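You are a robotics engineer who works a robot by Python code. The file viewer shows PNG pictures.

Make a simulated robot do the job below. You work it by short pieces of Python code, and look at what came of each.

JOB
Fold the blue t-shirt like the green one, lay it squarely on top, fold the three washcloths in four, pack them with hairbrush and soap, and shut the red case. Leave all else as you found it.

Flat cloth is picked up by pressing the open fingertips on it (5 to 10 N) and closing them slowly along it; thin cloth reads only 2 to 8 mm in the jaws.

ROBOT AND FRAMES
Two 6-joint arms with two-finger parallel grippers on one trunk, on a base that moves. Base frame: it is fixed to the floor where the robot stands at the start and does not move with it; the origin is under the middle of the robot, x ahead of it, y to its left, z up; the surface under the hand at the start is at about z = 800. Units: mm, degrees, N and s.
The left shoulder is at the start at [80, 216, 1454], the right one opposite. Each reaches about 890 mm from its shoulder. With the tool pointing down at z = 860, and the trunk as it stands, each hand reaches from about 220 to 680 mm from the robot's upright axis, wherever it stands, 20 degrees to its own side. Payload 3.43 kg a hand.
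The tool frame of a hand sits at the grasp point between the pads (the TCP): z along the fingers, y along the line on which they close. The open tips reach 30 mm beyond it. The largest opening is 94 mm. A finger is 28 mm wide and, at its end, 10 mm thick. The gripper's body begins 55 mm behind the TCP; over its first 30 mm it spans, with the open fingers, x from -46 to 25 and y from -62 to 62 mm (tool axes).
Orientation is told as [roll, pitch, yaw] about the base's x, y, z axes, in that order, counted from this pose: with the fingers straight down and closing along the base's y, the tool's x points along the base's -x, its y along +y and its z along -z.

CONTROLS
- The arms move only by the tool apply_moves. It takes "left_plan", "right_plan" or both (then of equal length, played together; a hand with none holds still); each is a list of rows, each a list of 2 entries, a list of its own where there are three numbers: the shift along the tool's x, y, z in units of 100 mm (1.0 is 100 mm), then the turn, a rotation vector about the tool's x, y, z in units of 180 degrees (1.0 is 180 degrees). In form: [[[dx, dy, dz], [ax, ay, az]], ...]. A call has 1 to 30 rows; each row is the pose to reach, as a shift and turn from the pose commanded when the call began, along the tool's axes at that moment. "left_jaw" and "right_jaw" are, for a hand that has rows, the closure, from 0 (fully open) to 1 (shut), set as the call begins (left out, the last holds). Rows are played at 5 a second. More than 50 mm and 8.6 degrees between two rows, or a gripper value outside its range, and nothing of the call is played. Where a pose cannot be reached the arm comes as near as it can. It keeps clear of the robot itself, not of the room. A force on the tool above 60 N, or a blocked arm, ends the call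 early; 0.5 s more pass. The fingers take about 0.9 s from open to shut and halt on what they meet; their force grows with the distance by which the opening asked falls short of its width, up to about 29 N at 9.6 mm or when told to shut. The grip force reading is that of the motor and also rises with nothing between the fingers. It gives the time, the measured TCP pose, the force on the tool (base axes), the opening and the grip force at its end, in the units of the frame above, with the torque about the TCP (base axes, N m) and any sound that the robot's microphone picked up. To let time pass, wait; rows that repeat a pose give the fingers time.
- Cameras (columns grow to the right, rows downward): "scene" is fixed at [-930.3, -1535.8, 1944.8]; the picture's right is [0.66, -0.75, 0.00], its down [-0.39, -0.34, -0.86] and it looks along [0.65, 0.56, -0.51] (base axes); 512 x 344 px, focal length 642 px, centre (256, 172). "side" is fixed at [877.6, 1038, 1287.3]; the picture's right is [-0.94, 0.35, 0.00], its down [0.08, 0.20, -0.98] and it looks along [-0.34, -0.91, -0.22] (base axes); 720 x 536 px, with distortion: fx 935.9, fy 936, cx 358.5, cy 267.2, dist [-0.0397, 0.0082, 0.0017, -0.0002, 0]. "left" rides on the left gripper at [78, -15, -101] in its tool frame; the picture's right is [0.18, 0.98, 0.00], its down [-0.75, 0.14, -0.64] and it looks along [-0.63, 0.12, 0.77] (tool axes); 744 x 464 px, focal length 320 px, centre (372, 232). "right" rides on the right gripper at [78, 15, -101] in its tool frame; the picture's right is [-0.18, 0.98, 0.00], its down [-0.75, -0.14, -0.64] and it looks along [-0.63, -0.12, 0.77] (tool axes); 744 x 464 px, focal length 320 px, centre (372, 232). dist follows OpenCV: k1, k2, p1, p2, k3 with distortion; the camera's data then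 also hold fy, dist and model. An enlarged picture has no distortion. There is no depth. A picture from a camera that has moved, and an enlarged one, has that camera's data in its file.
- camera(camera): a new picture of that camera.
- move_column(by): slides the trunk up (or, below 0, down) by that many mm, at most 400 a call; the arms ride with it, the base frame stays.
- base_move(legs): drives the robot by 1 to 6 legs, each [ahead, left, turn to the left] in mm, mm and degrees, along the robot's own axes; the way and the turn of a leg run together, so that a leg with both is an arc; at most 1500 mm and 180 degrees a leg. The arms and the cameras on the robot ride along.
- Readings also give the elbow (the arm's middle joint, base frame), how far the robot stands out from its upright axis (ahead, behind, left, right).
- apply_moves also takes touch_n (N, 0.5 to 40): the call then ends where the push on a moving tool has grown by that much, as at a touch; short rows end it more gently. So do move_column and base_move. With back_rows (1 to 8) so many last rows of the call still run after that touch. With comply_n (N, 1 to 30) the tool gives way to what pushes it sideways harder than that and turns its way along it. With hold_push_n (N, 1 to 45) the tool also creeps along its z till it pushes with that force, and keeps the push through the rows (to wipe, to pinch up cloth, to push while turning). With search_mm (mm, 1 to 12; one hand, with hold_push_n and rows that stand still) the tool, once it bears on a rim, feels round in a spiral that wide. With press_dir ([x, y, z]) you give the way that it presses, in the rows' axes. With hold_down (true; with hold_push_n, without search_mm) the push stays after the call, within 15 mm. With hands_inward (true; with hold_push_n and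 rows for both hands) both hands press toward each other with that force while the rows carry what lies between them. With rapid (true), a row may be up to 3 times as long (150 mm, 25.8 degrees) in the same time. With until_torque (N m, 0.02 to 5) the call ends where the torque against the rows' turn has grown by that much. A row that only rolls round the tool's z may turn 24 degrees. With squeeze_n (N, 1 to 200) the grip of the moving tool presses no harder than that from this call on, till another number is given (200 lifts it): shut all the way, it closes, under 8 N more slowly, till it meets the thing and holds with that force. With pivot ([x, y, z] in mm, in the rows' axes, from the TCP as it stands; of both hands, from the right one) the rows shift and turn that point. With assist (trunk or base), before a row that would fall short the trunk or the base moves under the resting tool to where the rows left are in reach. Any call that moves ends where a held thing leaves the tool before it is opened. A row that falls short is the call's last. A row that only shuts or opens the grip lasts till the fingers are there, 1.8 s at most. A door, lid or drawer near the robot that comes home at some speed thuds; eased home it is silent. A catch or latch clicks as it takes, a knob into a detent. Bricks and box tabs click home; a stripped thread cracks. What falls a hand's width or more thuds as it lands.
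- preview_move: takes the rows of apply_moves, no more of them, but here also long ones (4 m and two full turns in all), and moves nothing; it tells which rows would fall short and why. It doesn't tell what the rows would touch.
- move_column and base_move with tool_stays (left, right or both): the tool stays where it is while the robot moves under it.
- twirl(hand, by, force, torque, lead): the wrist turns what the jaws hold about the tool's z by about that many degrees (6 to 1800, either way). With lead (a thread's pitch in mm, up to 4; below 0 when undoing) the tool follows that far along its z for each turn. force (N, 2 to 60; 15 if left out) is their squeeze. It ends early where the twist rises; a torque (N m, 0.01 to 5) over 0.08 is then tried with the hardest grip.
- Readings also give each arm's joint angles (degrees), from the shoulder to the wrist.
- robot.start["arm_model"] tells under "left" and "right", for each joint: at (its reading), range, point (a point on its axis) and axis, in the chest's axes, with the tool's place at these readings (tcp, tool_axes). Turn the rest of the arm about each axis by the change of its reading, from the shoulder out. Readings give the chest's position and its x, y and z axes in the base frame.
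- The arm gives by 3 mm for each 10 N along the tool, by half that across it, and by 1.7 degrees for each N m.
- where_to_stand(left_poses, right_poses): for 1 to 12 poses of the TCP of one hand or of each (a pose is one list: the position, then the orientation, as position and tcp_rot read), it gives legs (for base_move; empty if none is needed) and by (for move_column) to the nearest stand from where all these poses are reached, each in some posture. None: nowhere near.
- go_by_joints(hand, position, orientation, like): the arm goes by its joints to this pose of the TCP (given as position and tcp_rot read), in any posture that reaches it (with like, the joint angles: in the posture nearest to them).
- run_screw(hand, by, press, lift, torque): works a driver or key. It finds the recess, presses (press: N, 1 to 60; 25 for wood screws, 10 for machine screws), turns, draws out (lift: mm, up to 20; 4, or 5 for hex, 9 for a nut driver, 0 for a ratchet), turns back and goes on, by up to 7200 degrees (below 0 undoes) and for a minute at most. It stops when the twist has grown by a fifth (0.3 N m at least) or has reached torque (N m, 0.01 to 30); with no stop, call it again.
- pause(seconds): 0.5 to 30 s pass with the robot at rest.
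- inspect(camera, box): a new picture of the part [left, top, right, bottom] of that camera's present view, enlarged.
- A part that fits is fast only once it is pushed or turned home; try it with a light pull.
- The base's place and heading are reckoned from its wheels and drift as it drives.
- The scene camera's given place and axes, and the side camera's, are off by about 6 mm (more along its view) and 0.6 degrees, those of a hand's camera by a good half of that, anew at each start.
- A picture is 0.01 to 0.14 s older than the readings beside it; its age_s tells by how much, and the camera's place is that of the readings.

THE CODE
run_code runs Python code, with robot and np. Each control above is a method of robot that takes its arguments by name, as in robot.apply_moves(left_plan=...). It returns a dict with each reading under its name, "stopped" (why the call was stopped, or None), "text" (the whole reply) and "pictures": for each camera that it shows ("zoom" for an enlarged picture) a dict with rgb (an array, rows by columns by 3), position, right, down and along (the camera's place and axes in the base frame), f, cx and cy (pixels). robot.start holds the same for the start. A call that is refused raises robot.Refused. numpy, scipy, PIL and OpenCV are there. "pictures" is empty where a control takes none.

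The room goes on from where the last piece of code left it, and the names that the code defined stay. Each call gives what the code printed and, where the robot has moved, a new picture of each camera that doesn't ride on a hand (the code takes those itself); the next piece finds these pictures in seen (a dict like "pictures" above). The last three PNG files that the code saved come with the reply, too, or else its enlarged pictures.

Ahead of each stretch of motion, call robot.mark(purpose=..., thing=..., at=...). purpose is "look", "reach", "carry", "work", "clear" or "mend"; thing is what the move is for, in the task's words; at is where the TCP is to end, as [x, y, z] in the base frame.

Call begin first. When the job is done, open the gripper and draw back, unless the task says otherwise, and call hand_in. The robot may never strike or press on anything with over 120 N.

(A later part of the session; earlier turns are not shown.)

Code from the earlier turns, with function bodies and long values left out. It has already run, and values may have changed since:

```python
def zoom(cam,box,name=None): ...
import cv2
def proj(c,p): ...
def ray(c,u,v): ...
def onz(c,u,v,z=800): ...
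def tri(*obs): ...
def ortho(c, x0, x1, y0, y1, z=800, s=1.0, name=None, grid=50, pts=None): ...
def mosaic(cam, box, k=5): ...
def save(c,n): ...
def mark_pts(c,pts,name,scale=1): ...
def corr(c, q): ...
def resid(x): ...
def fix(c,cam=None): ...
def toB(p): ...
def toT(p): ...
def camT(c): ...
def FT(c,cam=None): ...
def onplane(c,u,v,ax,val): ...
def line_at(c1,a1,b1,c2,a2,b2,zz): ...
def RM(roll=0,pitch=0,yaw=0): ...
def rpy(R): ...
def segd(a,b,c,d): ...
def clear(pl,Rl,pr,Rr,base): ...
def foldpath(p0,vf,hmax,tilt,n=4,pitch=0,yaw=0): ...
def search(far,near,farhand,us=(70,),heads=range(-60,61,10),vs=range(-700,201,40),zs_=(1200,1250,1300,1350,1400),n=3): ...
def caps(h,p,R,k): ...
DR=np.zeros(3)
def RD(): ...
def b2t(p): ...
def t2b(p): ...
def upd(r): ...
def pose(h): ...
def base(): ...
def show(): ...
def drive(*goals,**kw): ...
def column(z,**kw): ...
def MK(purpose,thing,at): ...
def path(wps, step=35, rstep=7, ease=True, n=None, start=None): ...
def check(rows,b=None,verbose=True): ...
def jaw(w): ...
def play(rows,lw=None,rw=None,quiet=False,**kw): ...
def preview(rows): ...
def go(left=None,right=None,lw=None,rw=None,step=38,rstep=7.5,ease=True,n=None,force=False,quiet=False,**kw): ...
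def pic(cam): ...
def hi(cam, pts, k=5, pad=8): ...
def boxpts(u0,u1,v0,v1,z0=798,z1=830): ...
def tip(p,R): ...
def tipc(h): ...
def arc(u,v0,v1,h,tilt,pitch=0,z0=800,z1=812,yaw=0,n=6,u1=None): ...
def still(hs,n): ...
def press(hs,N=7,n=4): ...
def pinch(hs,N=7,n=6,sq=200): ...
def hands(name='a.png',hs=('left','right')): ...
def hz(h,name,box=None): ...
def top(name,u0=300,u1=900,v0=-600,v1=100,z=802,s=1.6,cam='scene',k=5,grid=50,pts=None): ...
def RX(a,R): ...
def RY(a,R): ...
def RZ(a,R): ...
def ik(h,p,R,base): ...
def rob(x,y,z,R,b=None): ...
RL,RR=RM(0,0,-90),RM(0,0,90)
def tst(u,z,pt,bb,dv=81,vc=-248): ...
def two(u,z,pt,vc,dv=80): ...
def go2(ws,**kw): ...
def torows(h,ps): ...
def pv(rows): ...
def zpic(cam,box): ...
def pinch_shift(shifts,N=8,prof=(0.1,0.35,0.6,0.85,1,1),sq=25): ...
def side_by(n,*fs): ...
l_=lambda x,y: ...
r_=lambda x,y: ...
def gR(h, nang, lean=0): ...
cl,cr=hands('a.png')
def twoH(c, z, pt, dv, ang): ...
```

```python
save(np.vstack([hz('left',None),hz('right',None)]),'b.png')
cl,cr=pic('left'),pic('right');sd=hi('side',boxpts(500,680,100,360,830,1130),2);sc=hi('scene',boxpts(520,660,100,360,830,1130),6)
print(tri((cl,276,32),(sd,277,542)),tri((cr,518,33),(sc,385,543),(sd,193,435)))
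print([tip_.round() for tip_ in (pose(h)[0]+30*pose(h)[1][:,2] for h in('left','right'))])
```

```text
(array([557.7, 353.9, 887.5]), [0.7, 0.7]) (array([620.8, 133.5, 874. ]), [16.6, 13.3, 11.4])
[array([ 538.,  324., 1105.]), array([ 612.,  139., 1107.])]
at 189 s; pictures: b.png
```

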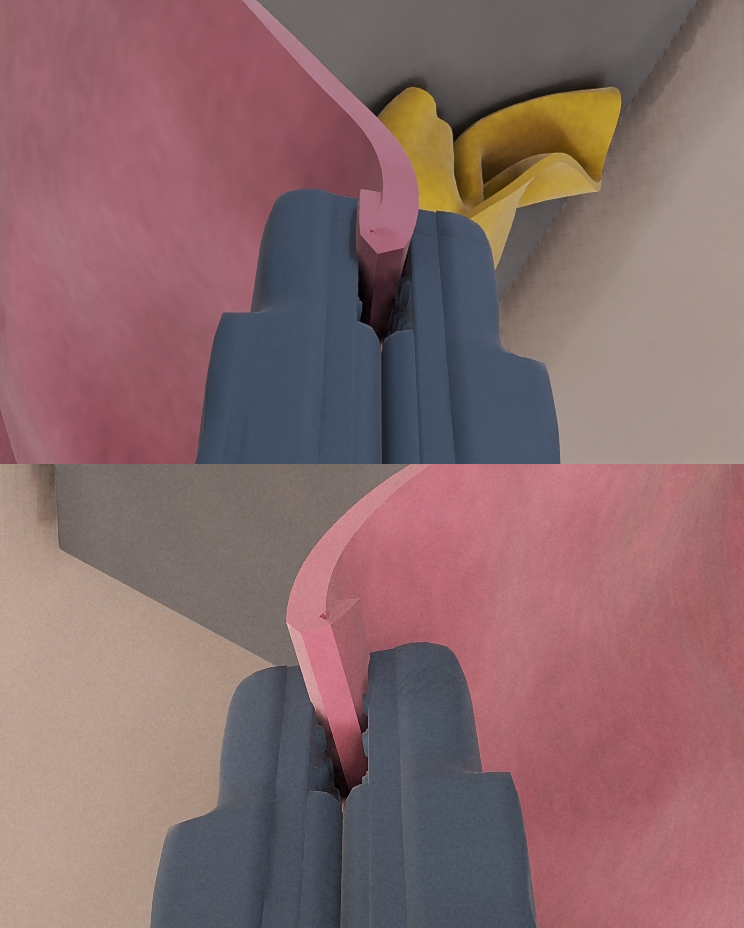

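```python
MK('carry','pink washcloth',[430,-190,880])
drive((25,-290,0))
pl,pr=pose('left')[0],pose('right')[0];vc=round((pl[1]+pr[1])/2);print(vc)
vc=-290
rows=path({h:[w[i] for w in [two(690,1060,-28,vc,100),two(680,1005,-28,vc,100),two(600,915,-32,vc,100),two(510,860,-35,vc,100),two(440,835,-35,vc,100)]] for i,h in enumerate(('left','right'))},step=26)
check(rows)
if pv(rows):
    play(rows)
    hands('a.png')
    c=top('b.png',380,760,-460,-120,802,2.2,k=6)
    save(hi('side',boxpts(380,720,-420,-160,800,860),3),'c.png')
```

```text
t 192.4 stopped None base [  24.2 -283.8    0.1 1429.6]
  left [ 588.  -188.8 1130.4] [ 31.5  -0.1 -89.4] F [-0.2  0.2 -1. ] w 4.5 g 20.7
  right [ 587.5 -387.8 1132.3] [-31.8   0.3  90. ] F [-0.6  1.  -0.7] w 4.6 g 21.9
-288
rows 19 clear 108 reach 529 elbow z 1065 bad [] 
every row is in reach
t 197.0 stopped None base [  24.3 -283.6    0.1 1429.6]
  left [ 422.8 -188.9  859.7] [ 34.6  -0.1 -90.1] F [ 0.1 -0.9 -1. ] w 4.5 g 20.4
  right [ 423.7 -389.3  859.2] [-34.8   0.1  90. ] F [ 0.6 -0.5 -0.1] w 4.6 g 22.1
at 197 s; pictures: scene, side, a.png, b.png, c.png
```

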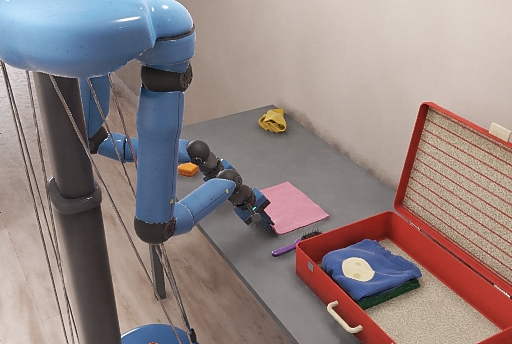

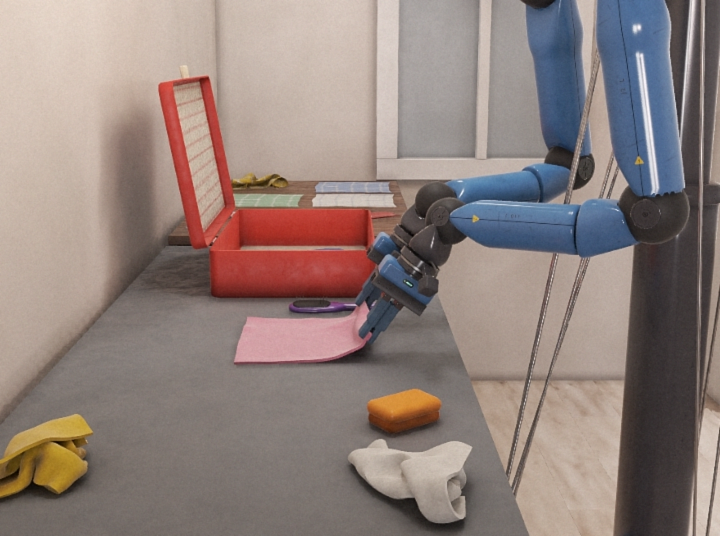

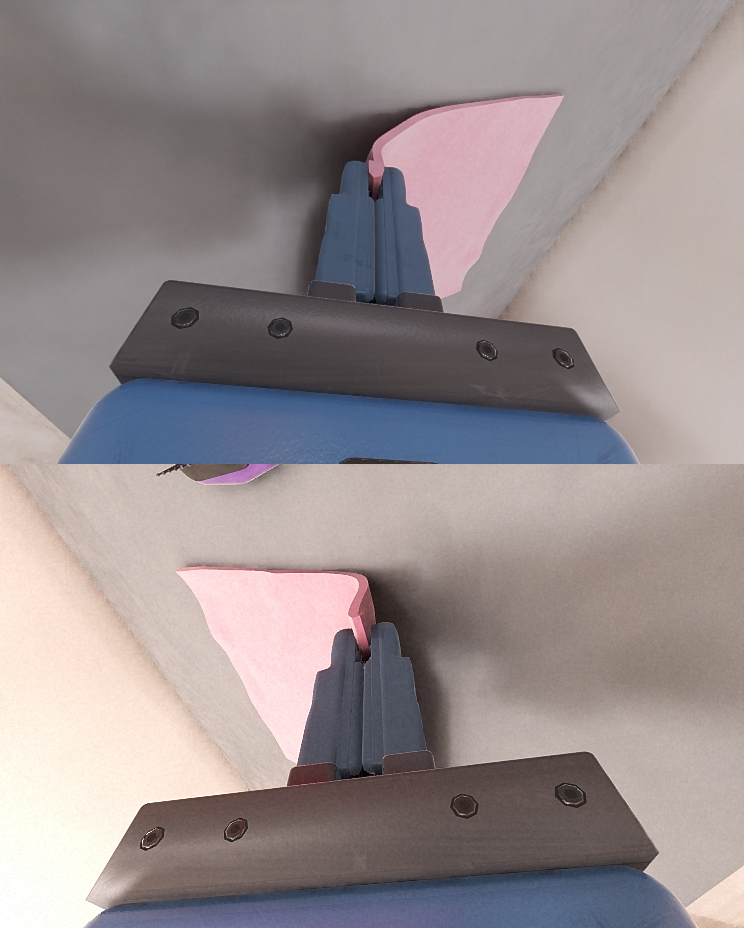

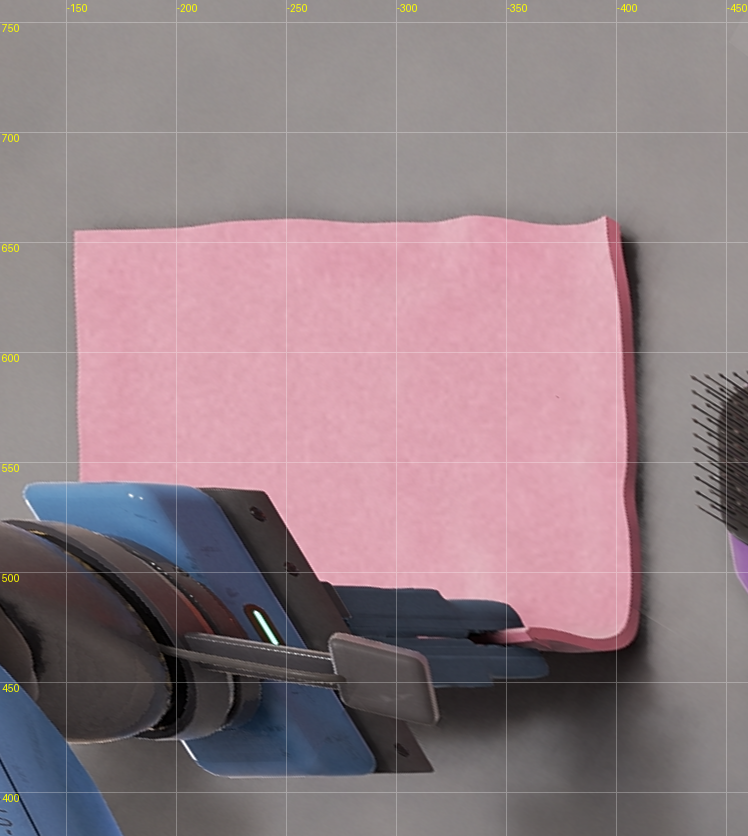

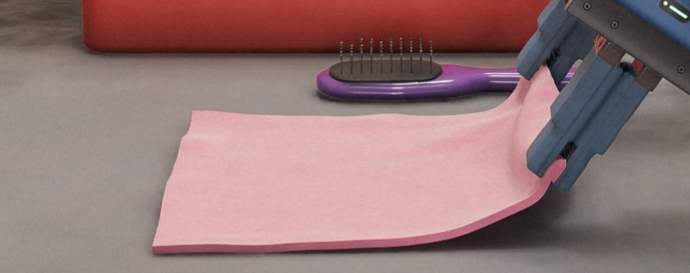

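```python
cl,cr=pic('left'),pic('right')
a,b_=onz(cl,563,96,802),onz(cr,177,108,804);print(a.round(),b_.round())
ue=(a[0]+b_[0])/2;vc=(a[1]+b_[1])/2
MK('work','pink washcloth',[620,-180,848])
rows=path({h:[w[i] for w in [two(462,878,-25,-288,100),two(520,900,-14,vc-2,100),two(585,872,-4,vc,100),two(ue-38,822,3,vc,100)]] for i,h in enumerate(('left','right'))},step=22)
check(rows)
if pv(rows):
    play(rows)
    hands('a.png')
    c=top('b.png',440,760,-460,-120,802,2.2,k=6)
    save(hi('side',boxpts(480,720,-420,-150,800,860),4),'c.png')
```

```text
[ 655. -161.  802.] [ 661. -403.  804.]
rows 13 clear 110 reach 657 elbow z 1065 bad [] 
every row is in reach
t 200.8 stopped None base [  24.3 -283.6    0.1 1429.6]
  left [ 621.4 -181.4  852.9] [ -2.7   0.3 -90.1] F [ 0.  -1.3 -0.1] w 4.5 g 20.5
  right [ 620.8 -383.   853.5] [ 2.8  0.1 90. ] F [ 0.1  1.6 -0.1] w 4.6 g 21.4
at 201 s; pictures: scene, side, a.png, b.png, c.png
```

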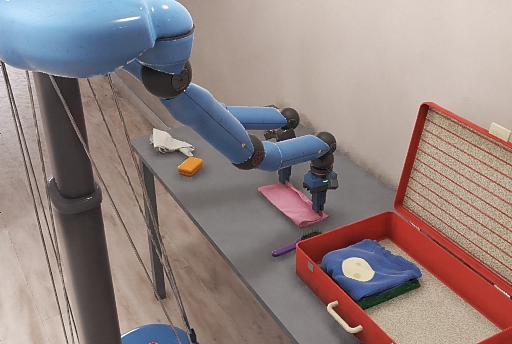

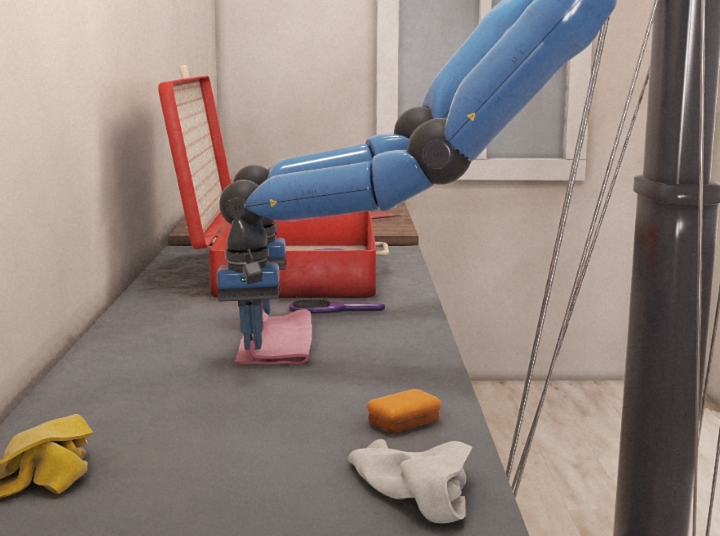

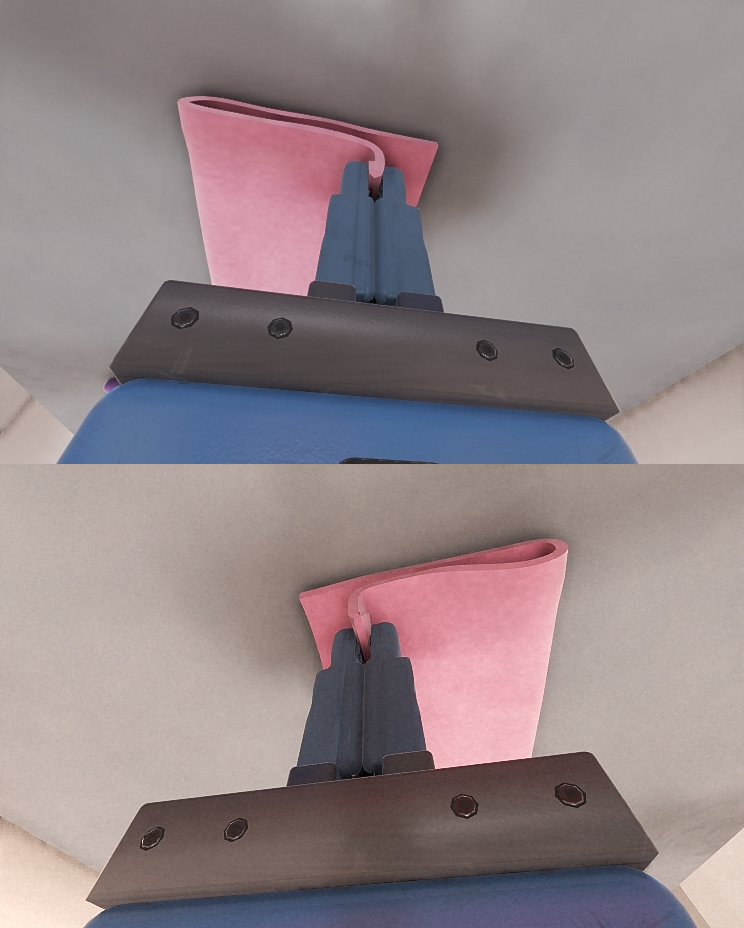

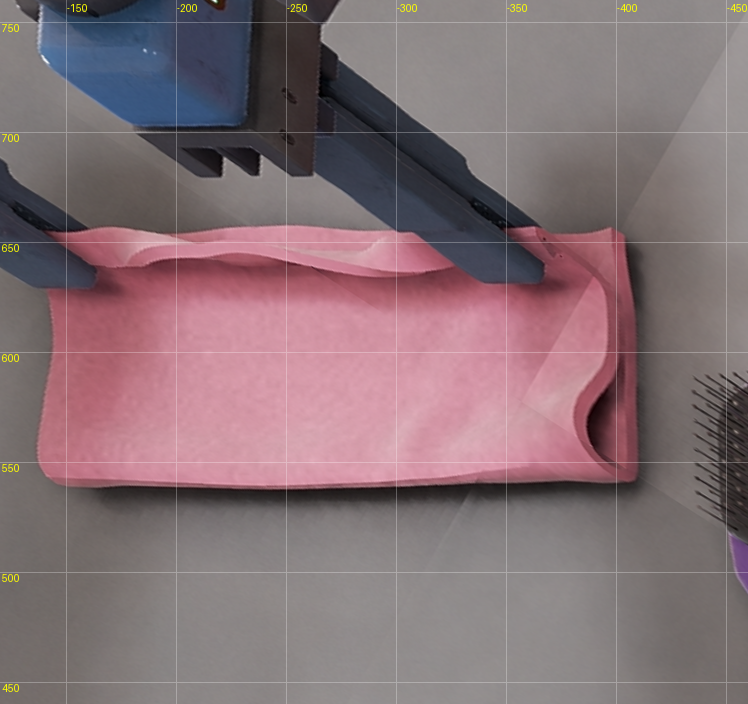

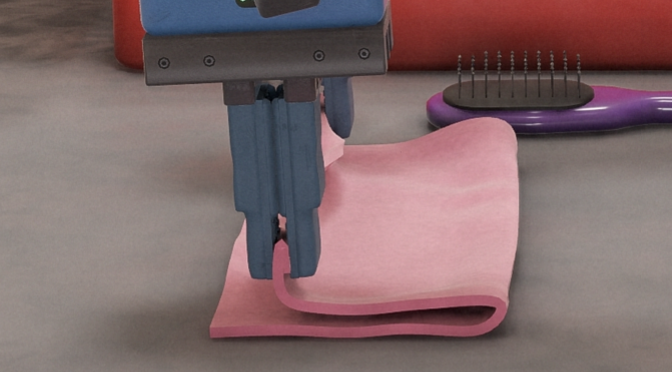

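```python
MK('clear','pink washcloth',[625,-182,905])
go2([two(621,819,3,-282,100),two(636,822,1,-282,100),two(642,840,-2,-282,100),two(630,880,-8,-282,102)],lw=36,rw=36,step=13)
hands('a.png')
c=top('b.png',440,760,-460,-120,806,2.2,k=6)
save(hi('side',boxpts(480,720,-420,-150,800,860),4),'c.png')
```

```text
rows 8 clear 110 reach 663 elbow z 1117 bad [] 
t 203.3 stopped None base [  24.2 -283.6    0.1 1429.6]
  left [ 625.5 -180.4  909.9] [  8.2  -0.2 -89.9] F [ 0.5  0.3 -1. ] w 35.5 g 0.2
  right [ 625.7 -384.3  909.5] [-8.1  0.  90. ] F [ 0.5 -1.3 -1.6] w 35.5 g 0.0
at 203 s; pictures: scene, side, a.png, b.png, c.png
```

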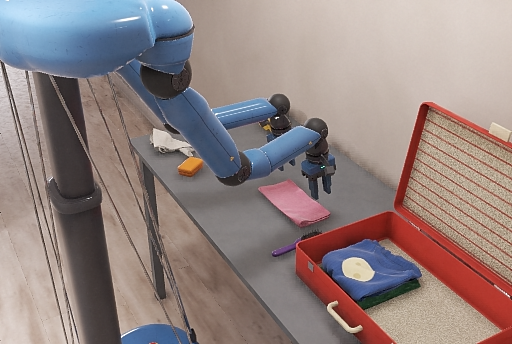

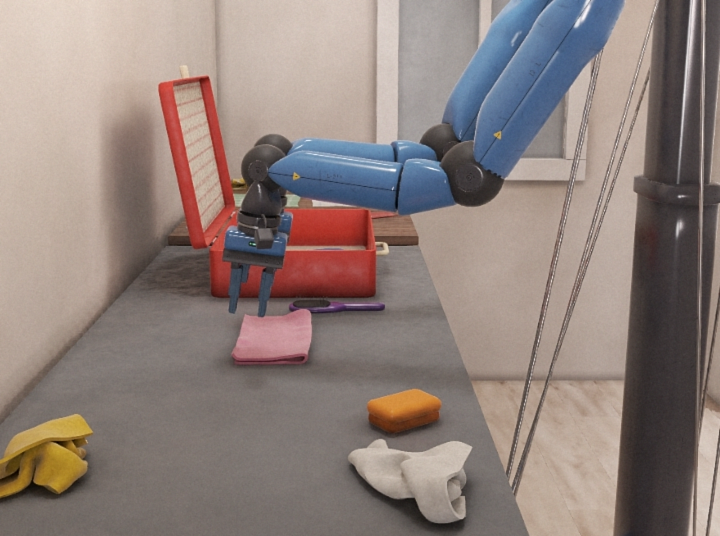

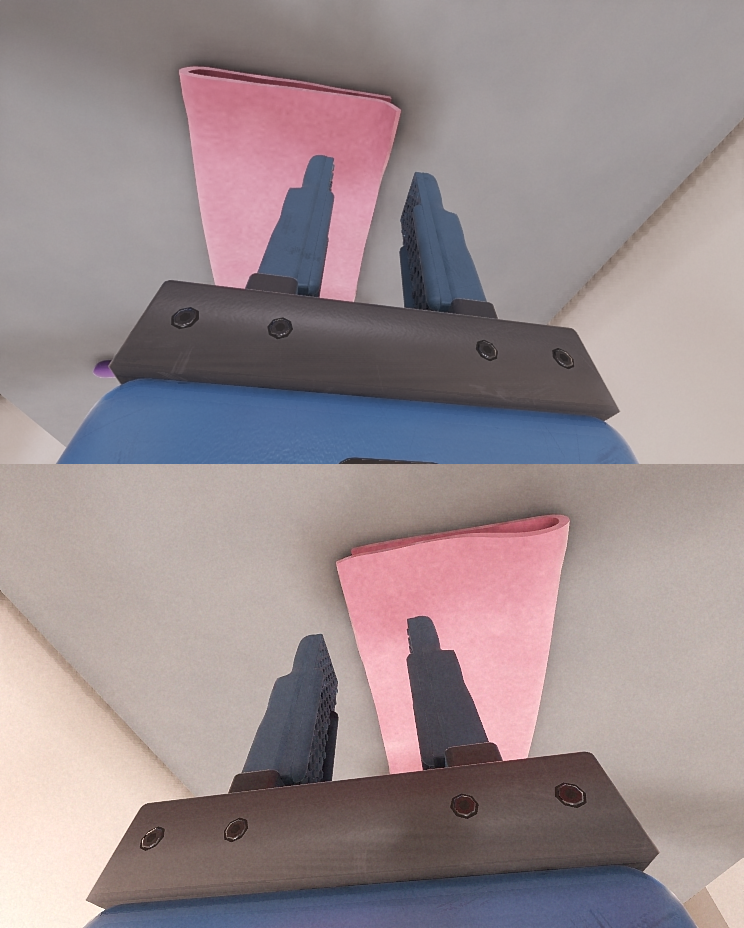

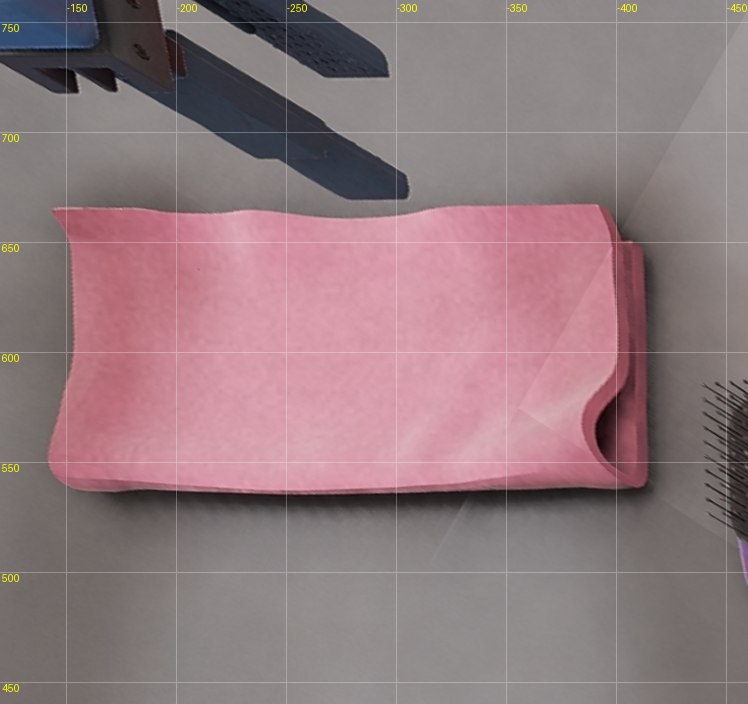

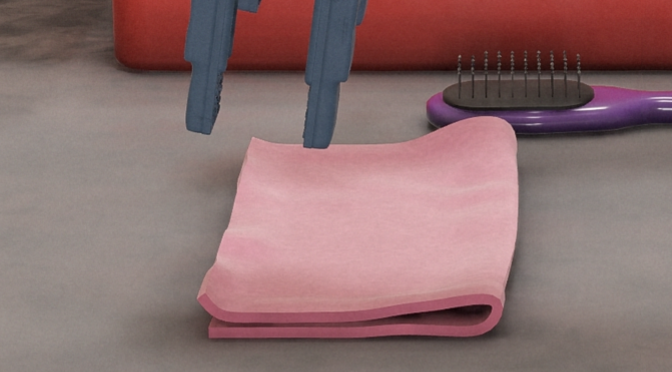

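```python
MK('reach','pink washcloth',[598,-172,835])
go(left=[tip([500,-20,900],RY(-15,RL))],right=[tip([528,-260,872],RM(0,-5,25))],rw=48,step=40)
drive((92,-245,0))
go(right=[tip([598,-172,842],RX(-6,RM()))],step=30)
cl,cr=hands('a.png')
ortho(cr,500,700,-300,-100,806,3.5,'b.png',20,tipc('right'))
```

```text
rows 10 clear 117 reach 595 elbow z 1066 bad [] 
t 205.7 stopped None base [  24.2 -283.6    0.1 1429.6]
  left [492.2 -20.2 929. ] [ 14.9   0.1 -90.1] F [ 1.4  0.2 -0.2] w 35.5 g 0.1
  right [ 525.7 -260.7  902.1] [ 0.3 -5.  24.8] F [ 1.4 -0.8  0.8] w 47.5 g 0.0
t 207.5 stopped None base [  94.2 -243.9    0.  1429.6]
  left [561.5  17.7 928.9] [ 14.8   0.1 -90.2] F [-0.1  1.2 -1.2] w 35.5 g 0.2
  right [ 594.6 -223.3  901.9] [ 0.3 -5.  24.8] F [ 0.2  0.2 -0.6] w 47.5 g 0.1
rows 5 clear 89 reach 634 elbow z 1099 bad [] 
t 209.6 stopped None base [  93.9 -244.     0.  1429.6]
  left [560.7  17.2 929.3] [ 14.9   0.1 -90.2] F [-1.1  0.9 -0.1] w 35.5 g 0.0
  right [ 597.9 -168.   872.1] [-5.9  0.  -0. ] F [0.6 0.  0. ] w 47.5 g 0.0
at 210 s; pictures: scene, side, a.png, b.png
```

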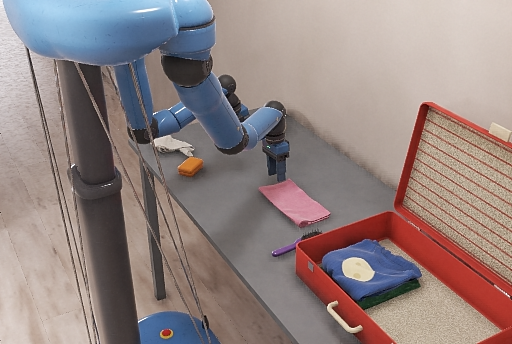

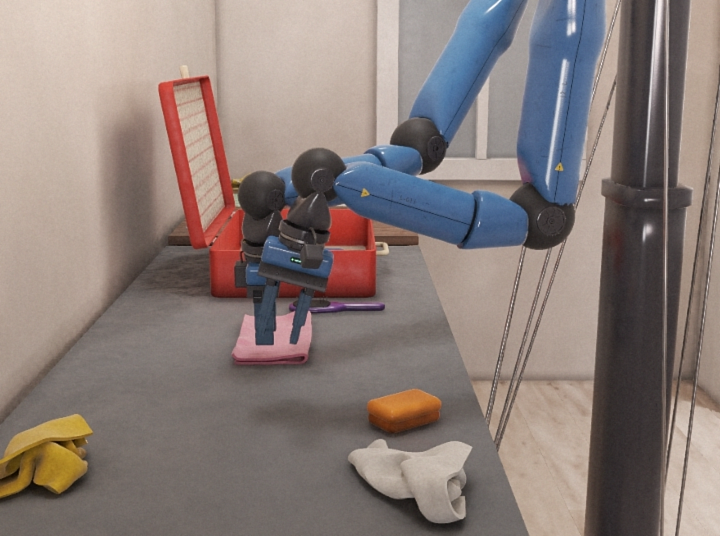

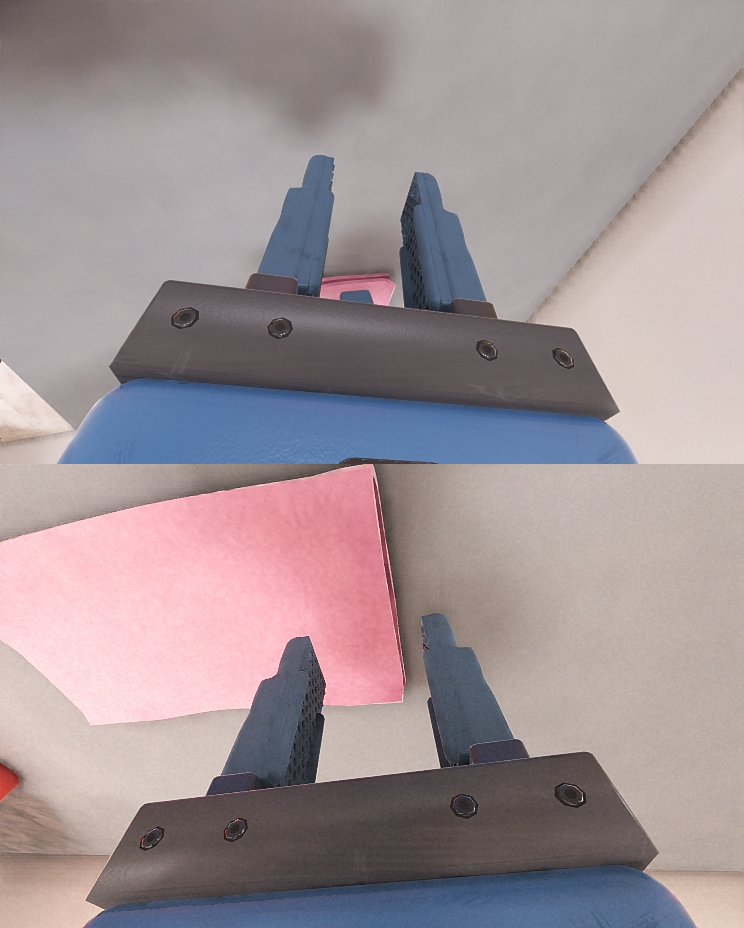

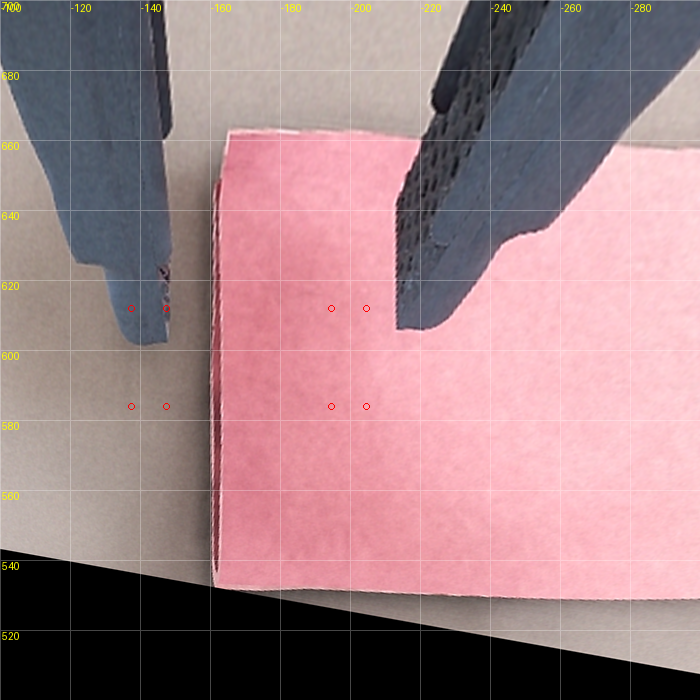

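```python
go(right=[tip([602,-177,806],RX(-6,RM()))],step=16,quiet=True)
press(['right'],N=8,n=4)
MK('work','pink washcloth',[602,-375,852])
pinch_shift({'right':[0,-18,0]},N=8)
save(hz('right',None),'b.png');cl,cr=hands('a.png')
c=top('c.png',440,760,-460,-120,806,2.2,k=6)
```

```text
t 211.8 stopped None base [  93.9 -244.     0.  1429.7]
  left [560.2  17.2 929.5] [ 14.9   0.1 -90.2] F [-0.8  0.7 -0.2] w 35.5 g 0.1
  right [ 602.  -174.3  832.8] [-5.9 -0.1  0.1] F [-1.7 -0.6  9.2] w 47.4 g 0.2
t 213.8 stopped None base [  94.  -244.1    0.  1429.7]
  left [559.8  17.1 929.8] [ 14.9   0.1 -90.2] F [-0.9  0.8 -0.1] w 35.5 g 0.0
  right [ 602.8 -191.8  834.2] [-5.8  0.   0.1] F [-0.4  1.4  7.9] w 8.8 g 21.0
at 214 s; pictures: scene, side, b.png, a.png, c.png
```

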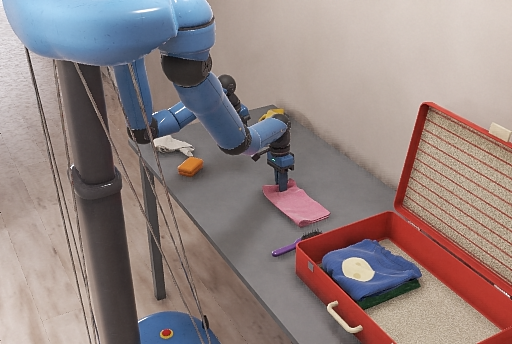

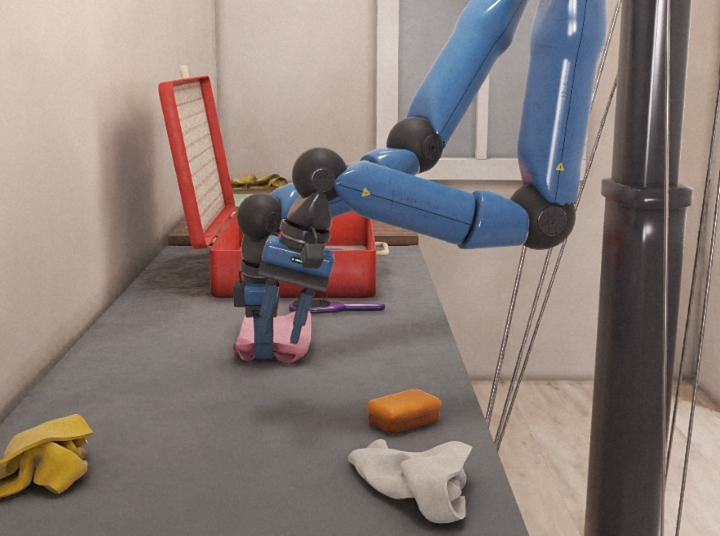

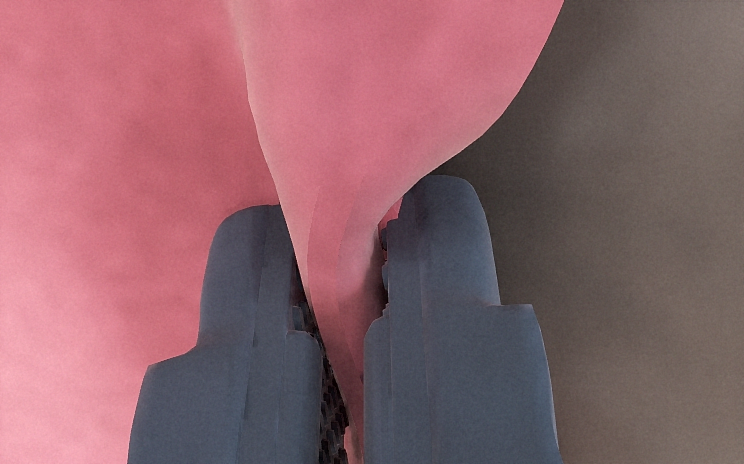

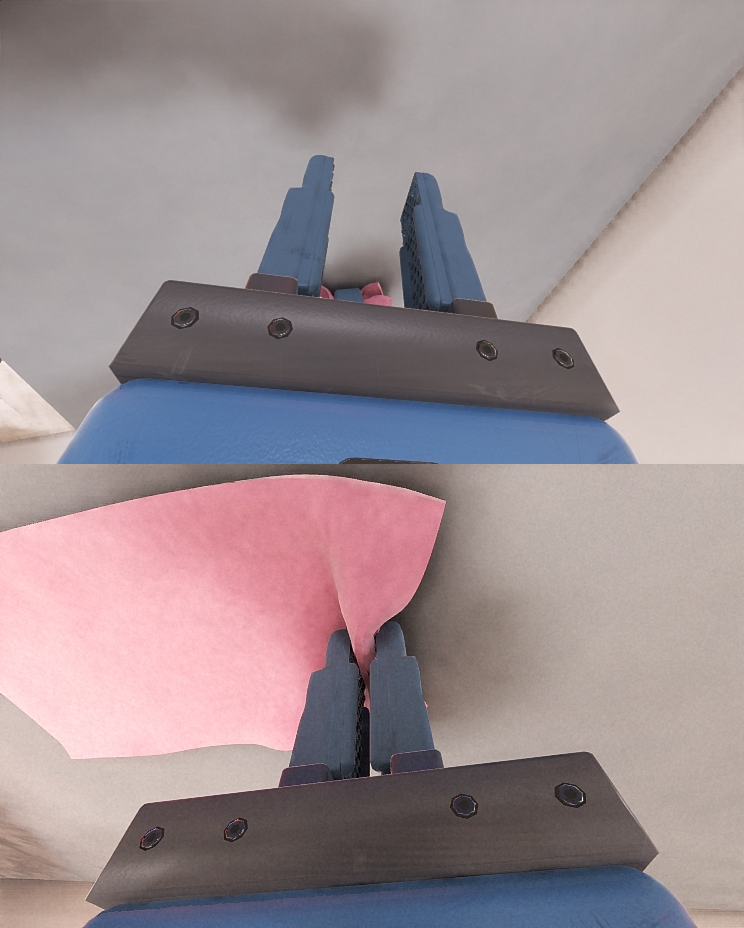

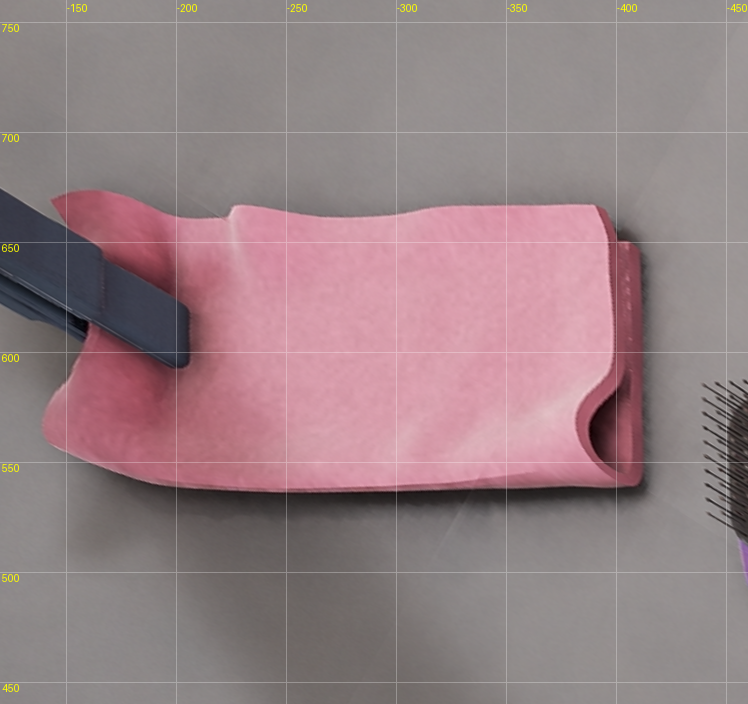

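```python
w=arc(602,-195,-362,68,32,z0=805,z1=826)
go(right=w,step=24,squeeze_n=200,rw=0)
cl,cr=hands('a.png')
c=top('b.png',440,760,-460,-120,806,2.2,k=6)
save(hi('scene',boxpts(510,690,-420,-250,800,860),6),'c.png')
```

```text
rows 12 clear 121 reach 635 elbow z 1082 bad [] 
t 216.7 stopped None base [  94.  -244.1    0.  1429.7]
  left [560.6  17.2 929.4] [ 14.9   0.1 -90.2] F [-0.8  1.7 -0.3] w 35.5 g 0.0
  right [ 600.7 -379.8  848.3] [31.7 -0.1 -0.2] F [-0.5 -0.3  3.4] w 7.8 g 18.2
at 217 s; pictures: scene, side, a.png, b.png, c.png
```

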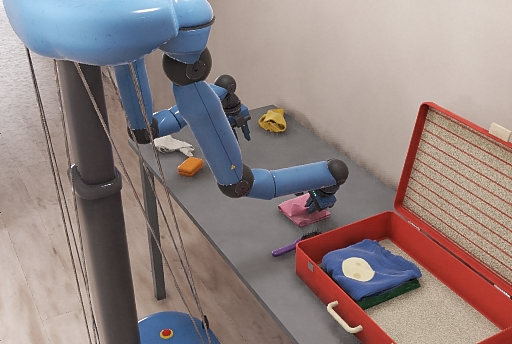

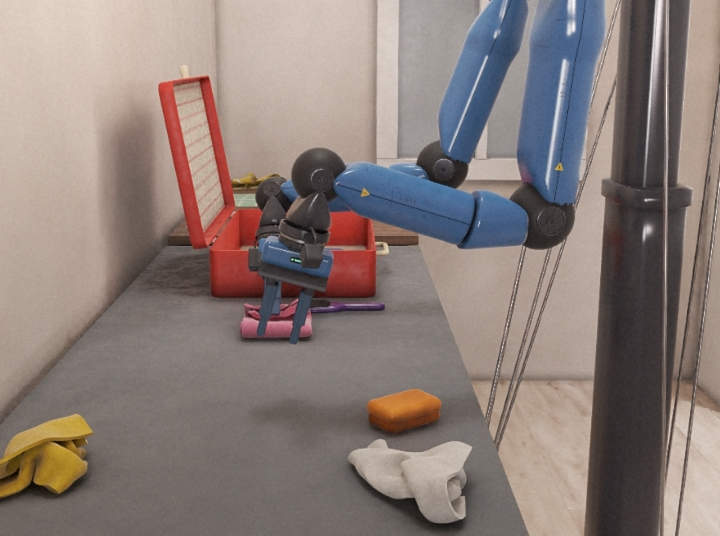

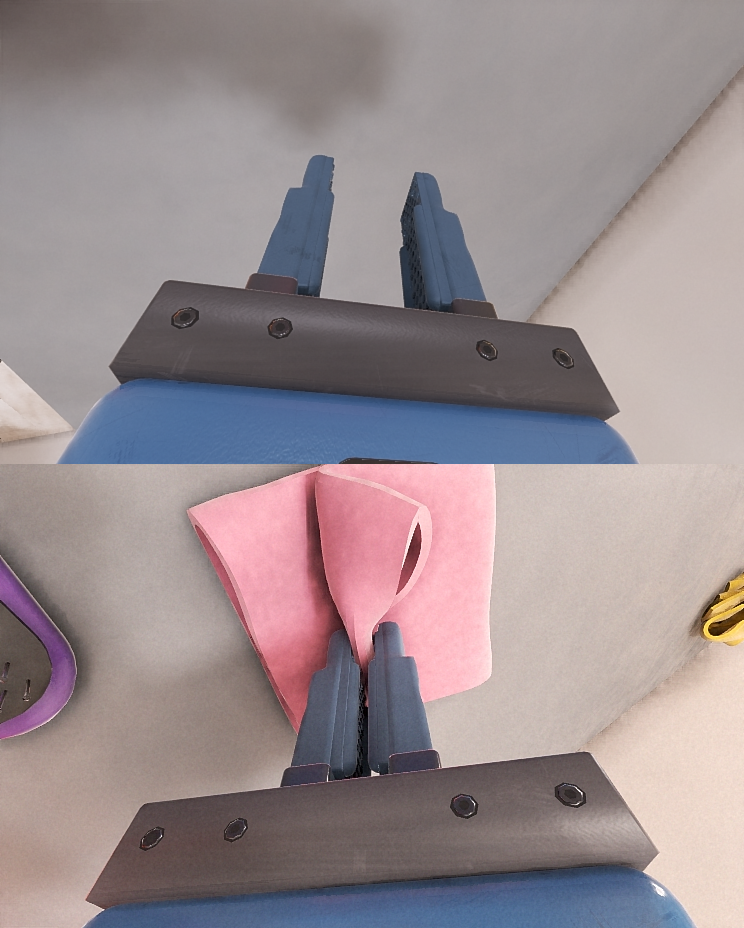

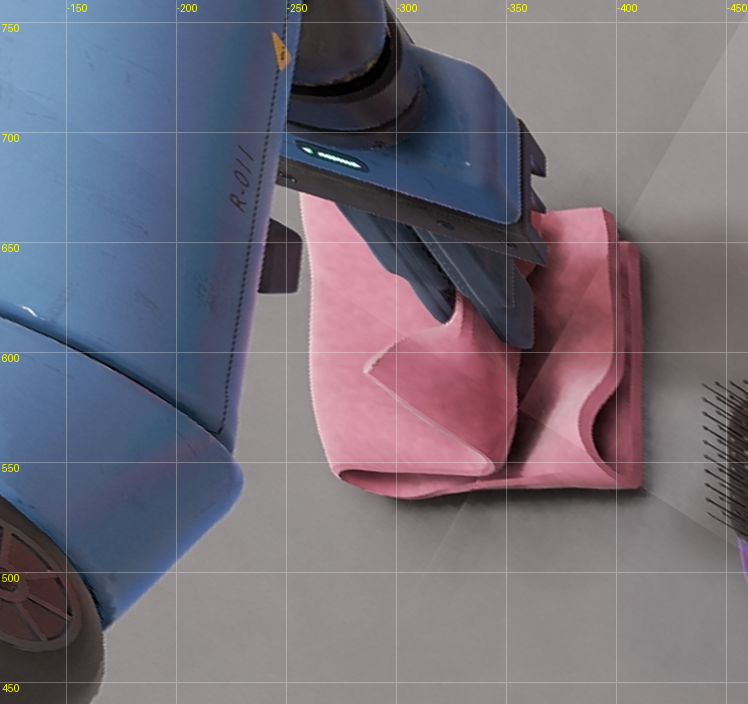

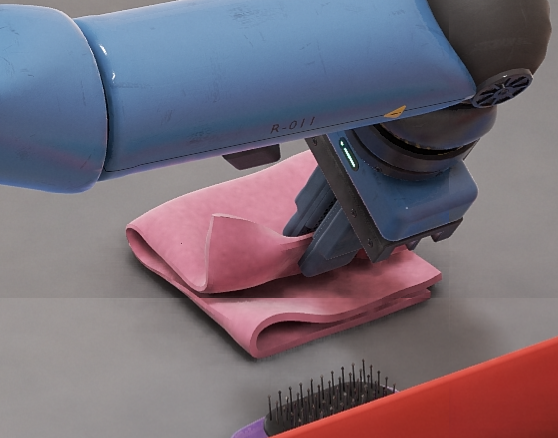

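```python
MK('clear','pink washcloth',[590,-410,910])
go(right=[tip([601,-363,827],RX(32,RM())),tip([601,-385,834],RX(32,RM())),tip([601,-402,848],RX(30,RM())),tip([595,-400,890],RX(18,RM(0,-4,0)))],rw=44,step=13)
cl,cr=hands('a.png')
c=top('b.png',440,760,-460,-120,812,2.2,k=6)
save(hi('scene',boxpts(510,690,-420,-250,800,860),6),'c.png')
```

```text
rows 9 clear 323 reach 588 elbow z 1076 bad [] 
t 218.8 stopped None base [  93.9 -244.     0.  1429.6]
  left [560.6  17.3 929.4] [ 14.9   0.1 -90.2] F [-0.9  1.6 -0.4] w 35.5 g 0.0
  right [ 592.4 -408.   918.3] [17.9 -4.  -1.2] F [ 0.5 -0.9 -1.6] w 43.8 g 0.1
at 219 s; pictures: scene, side, a.png, b.png, c.png
```

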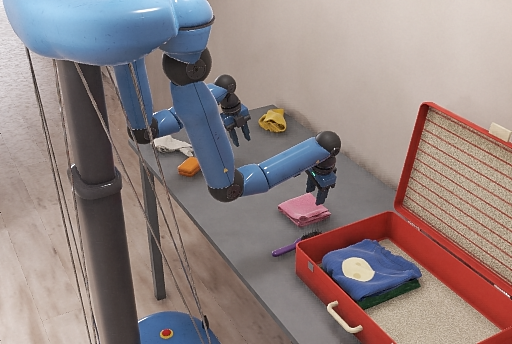

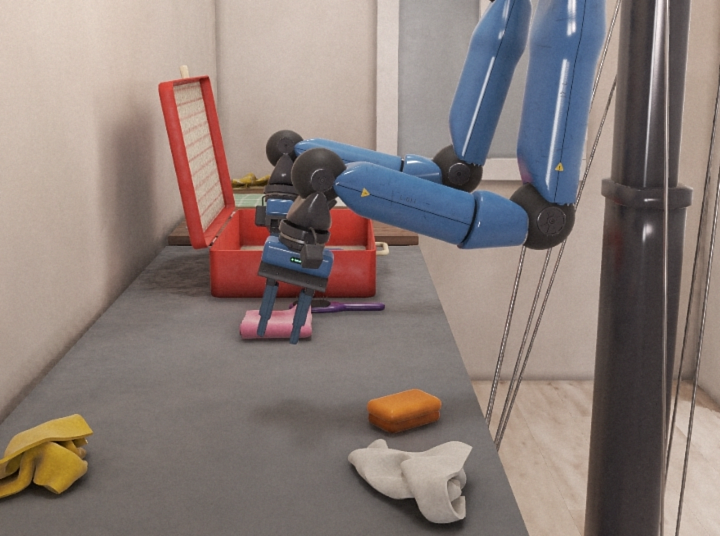

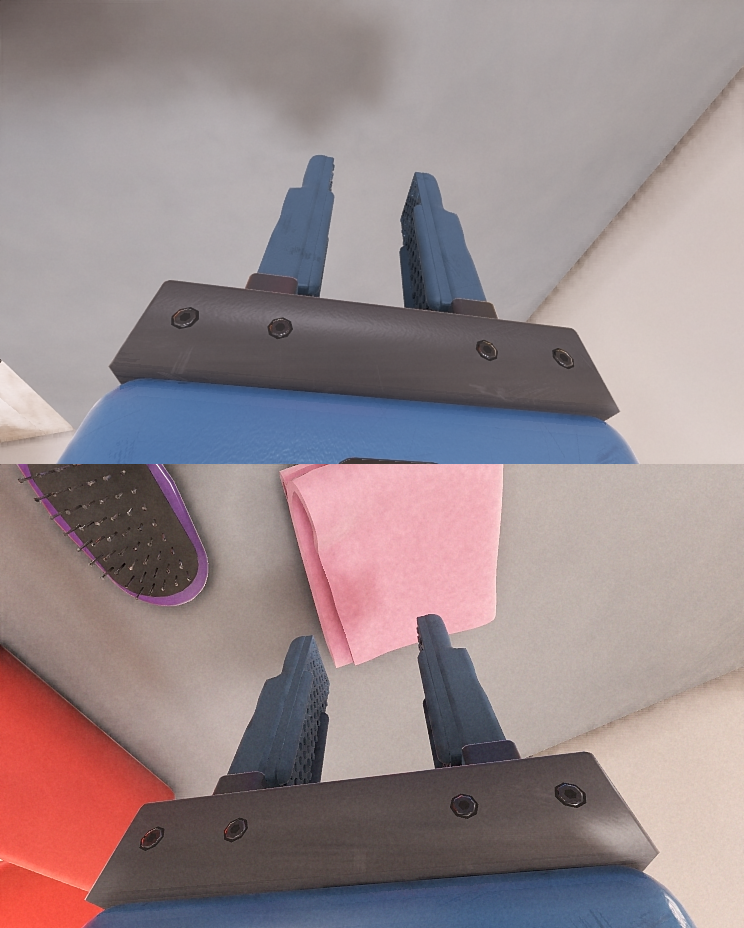

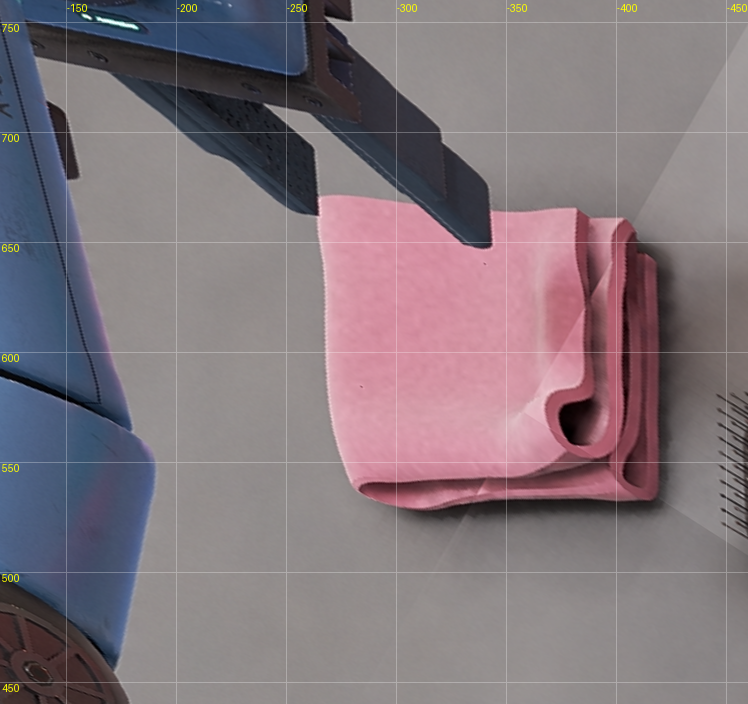

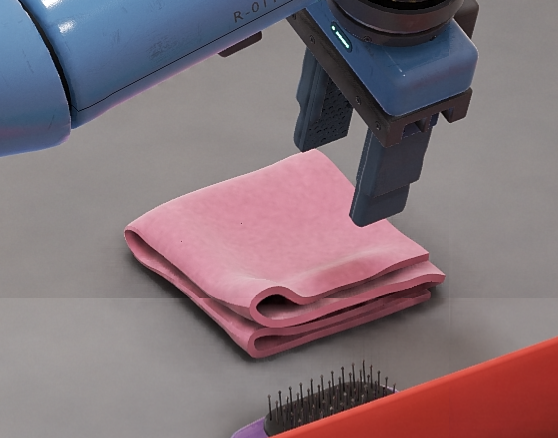

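```python
MK('reach','white washcloth',[340,275,880])
drive((-130,170,18))
cl,cr=hands('a.png')
sc=hi('scene',boxpts(320,480,160,400,800,860),6,2);save(cv2.resize(sc['rgb'],None,fx=2.5,fy=2.5,interpolation=cv2.INTER_CUBIC),'b.png')
tp=tipc('right')
hs=hi('side',tp,3,14);mark_pts(hs,tp,'c.png')
```

```text
t 222.7 stopped None base [-131.8  170.9   18.3 1429.6]
  left [230.4 565.3 929.2] [ 14.9   0.1 -71.9] F [-1.3  0.8 -0.7] w 35.5 g 0.1
  right [394.2 171.4 918.4] [18.  -4.  17.1] F [ 1.5 -0.9  0. ] w 43.8 g 0.0
at 223 s; pictures: scene, side, a.png, b.png, c.png
```

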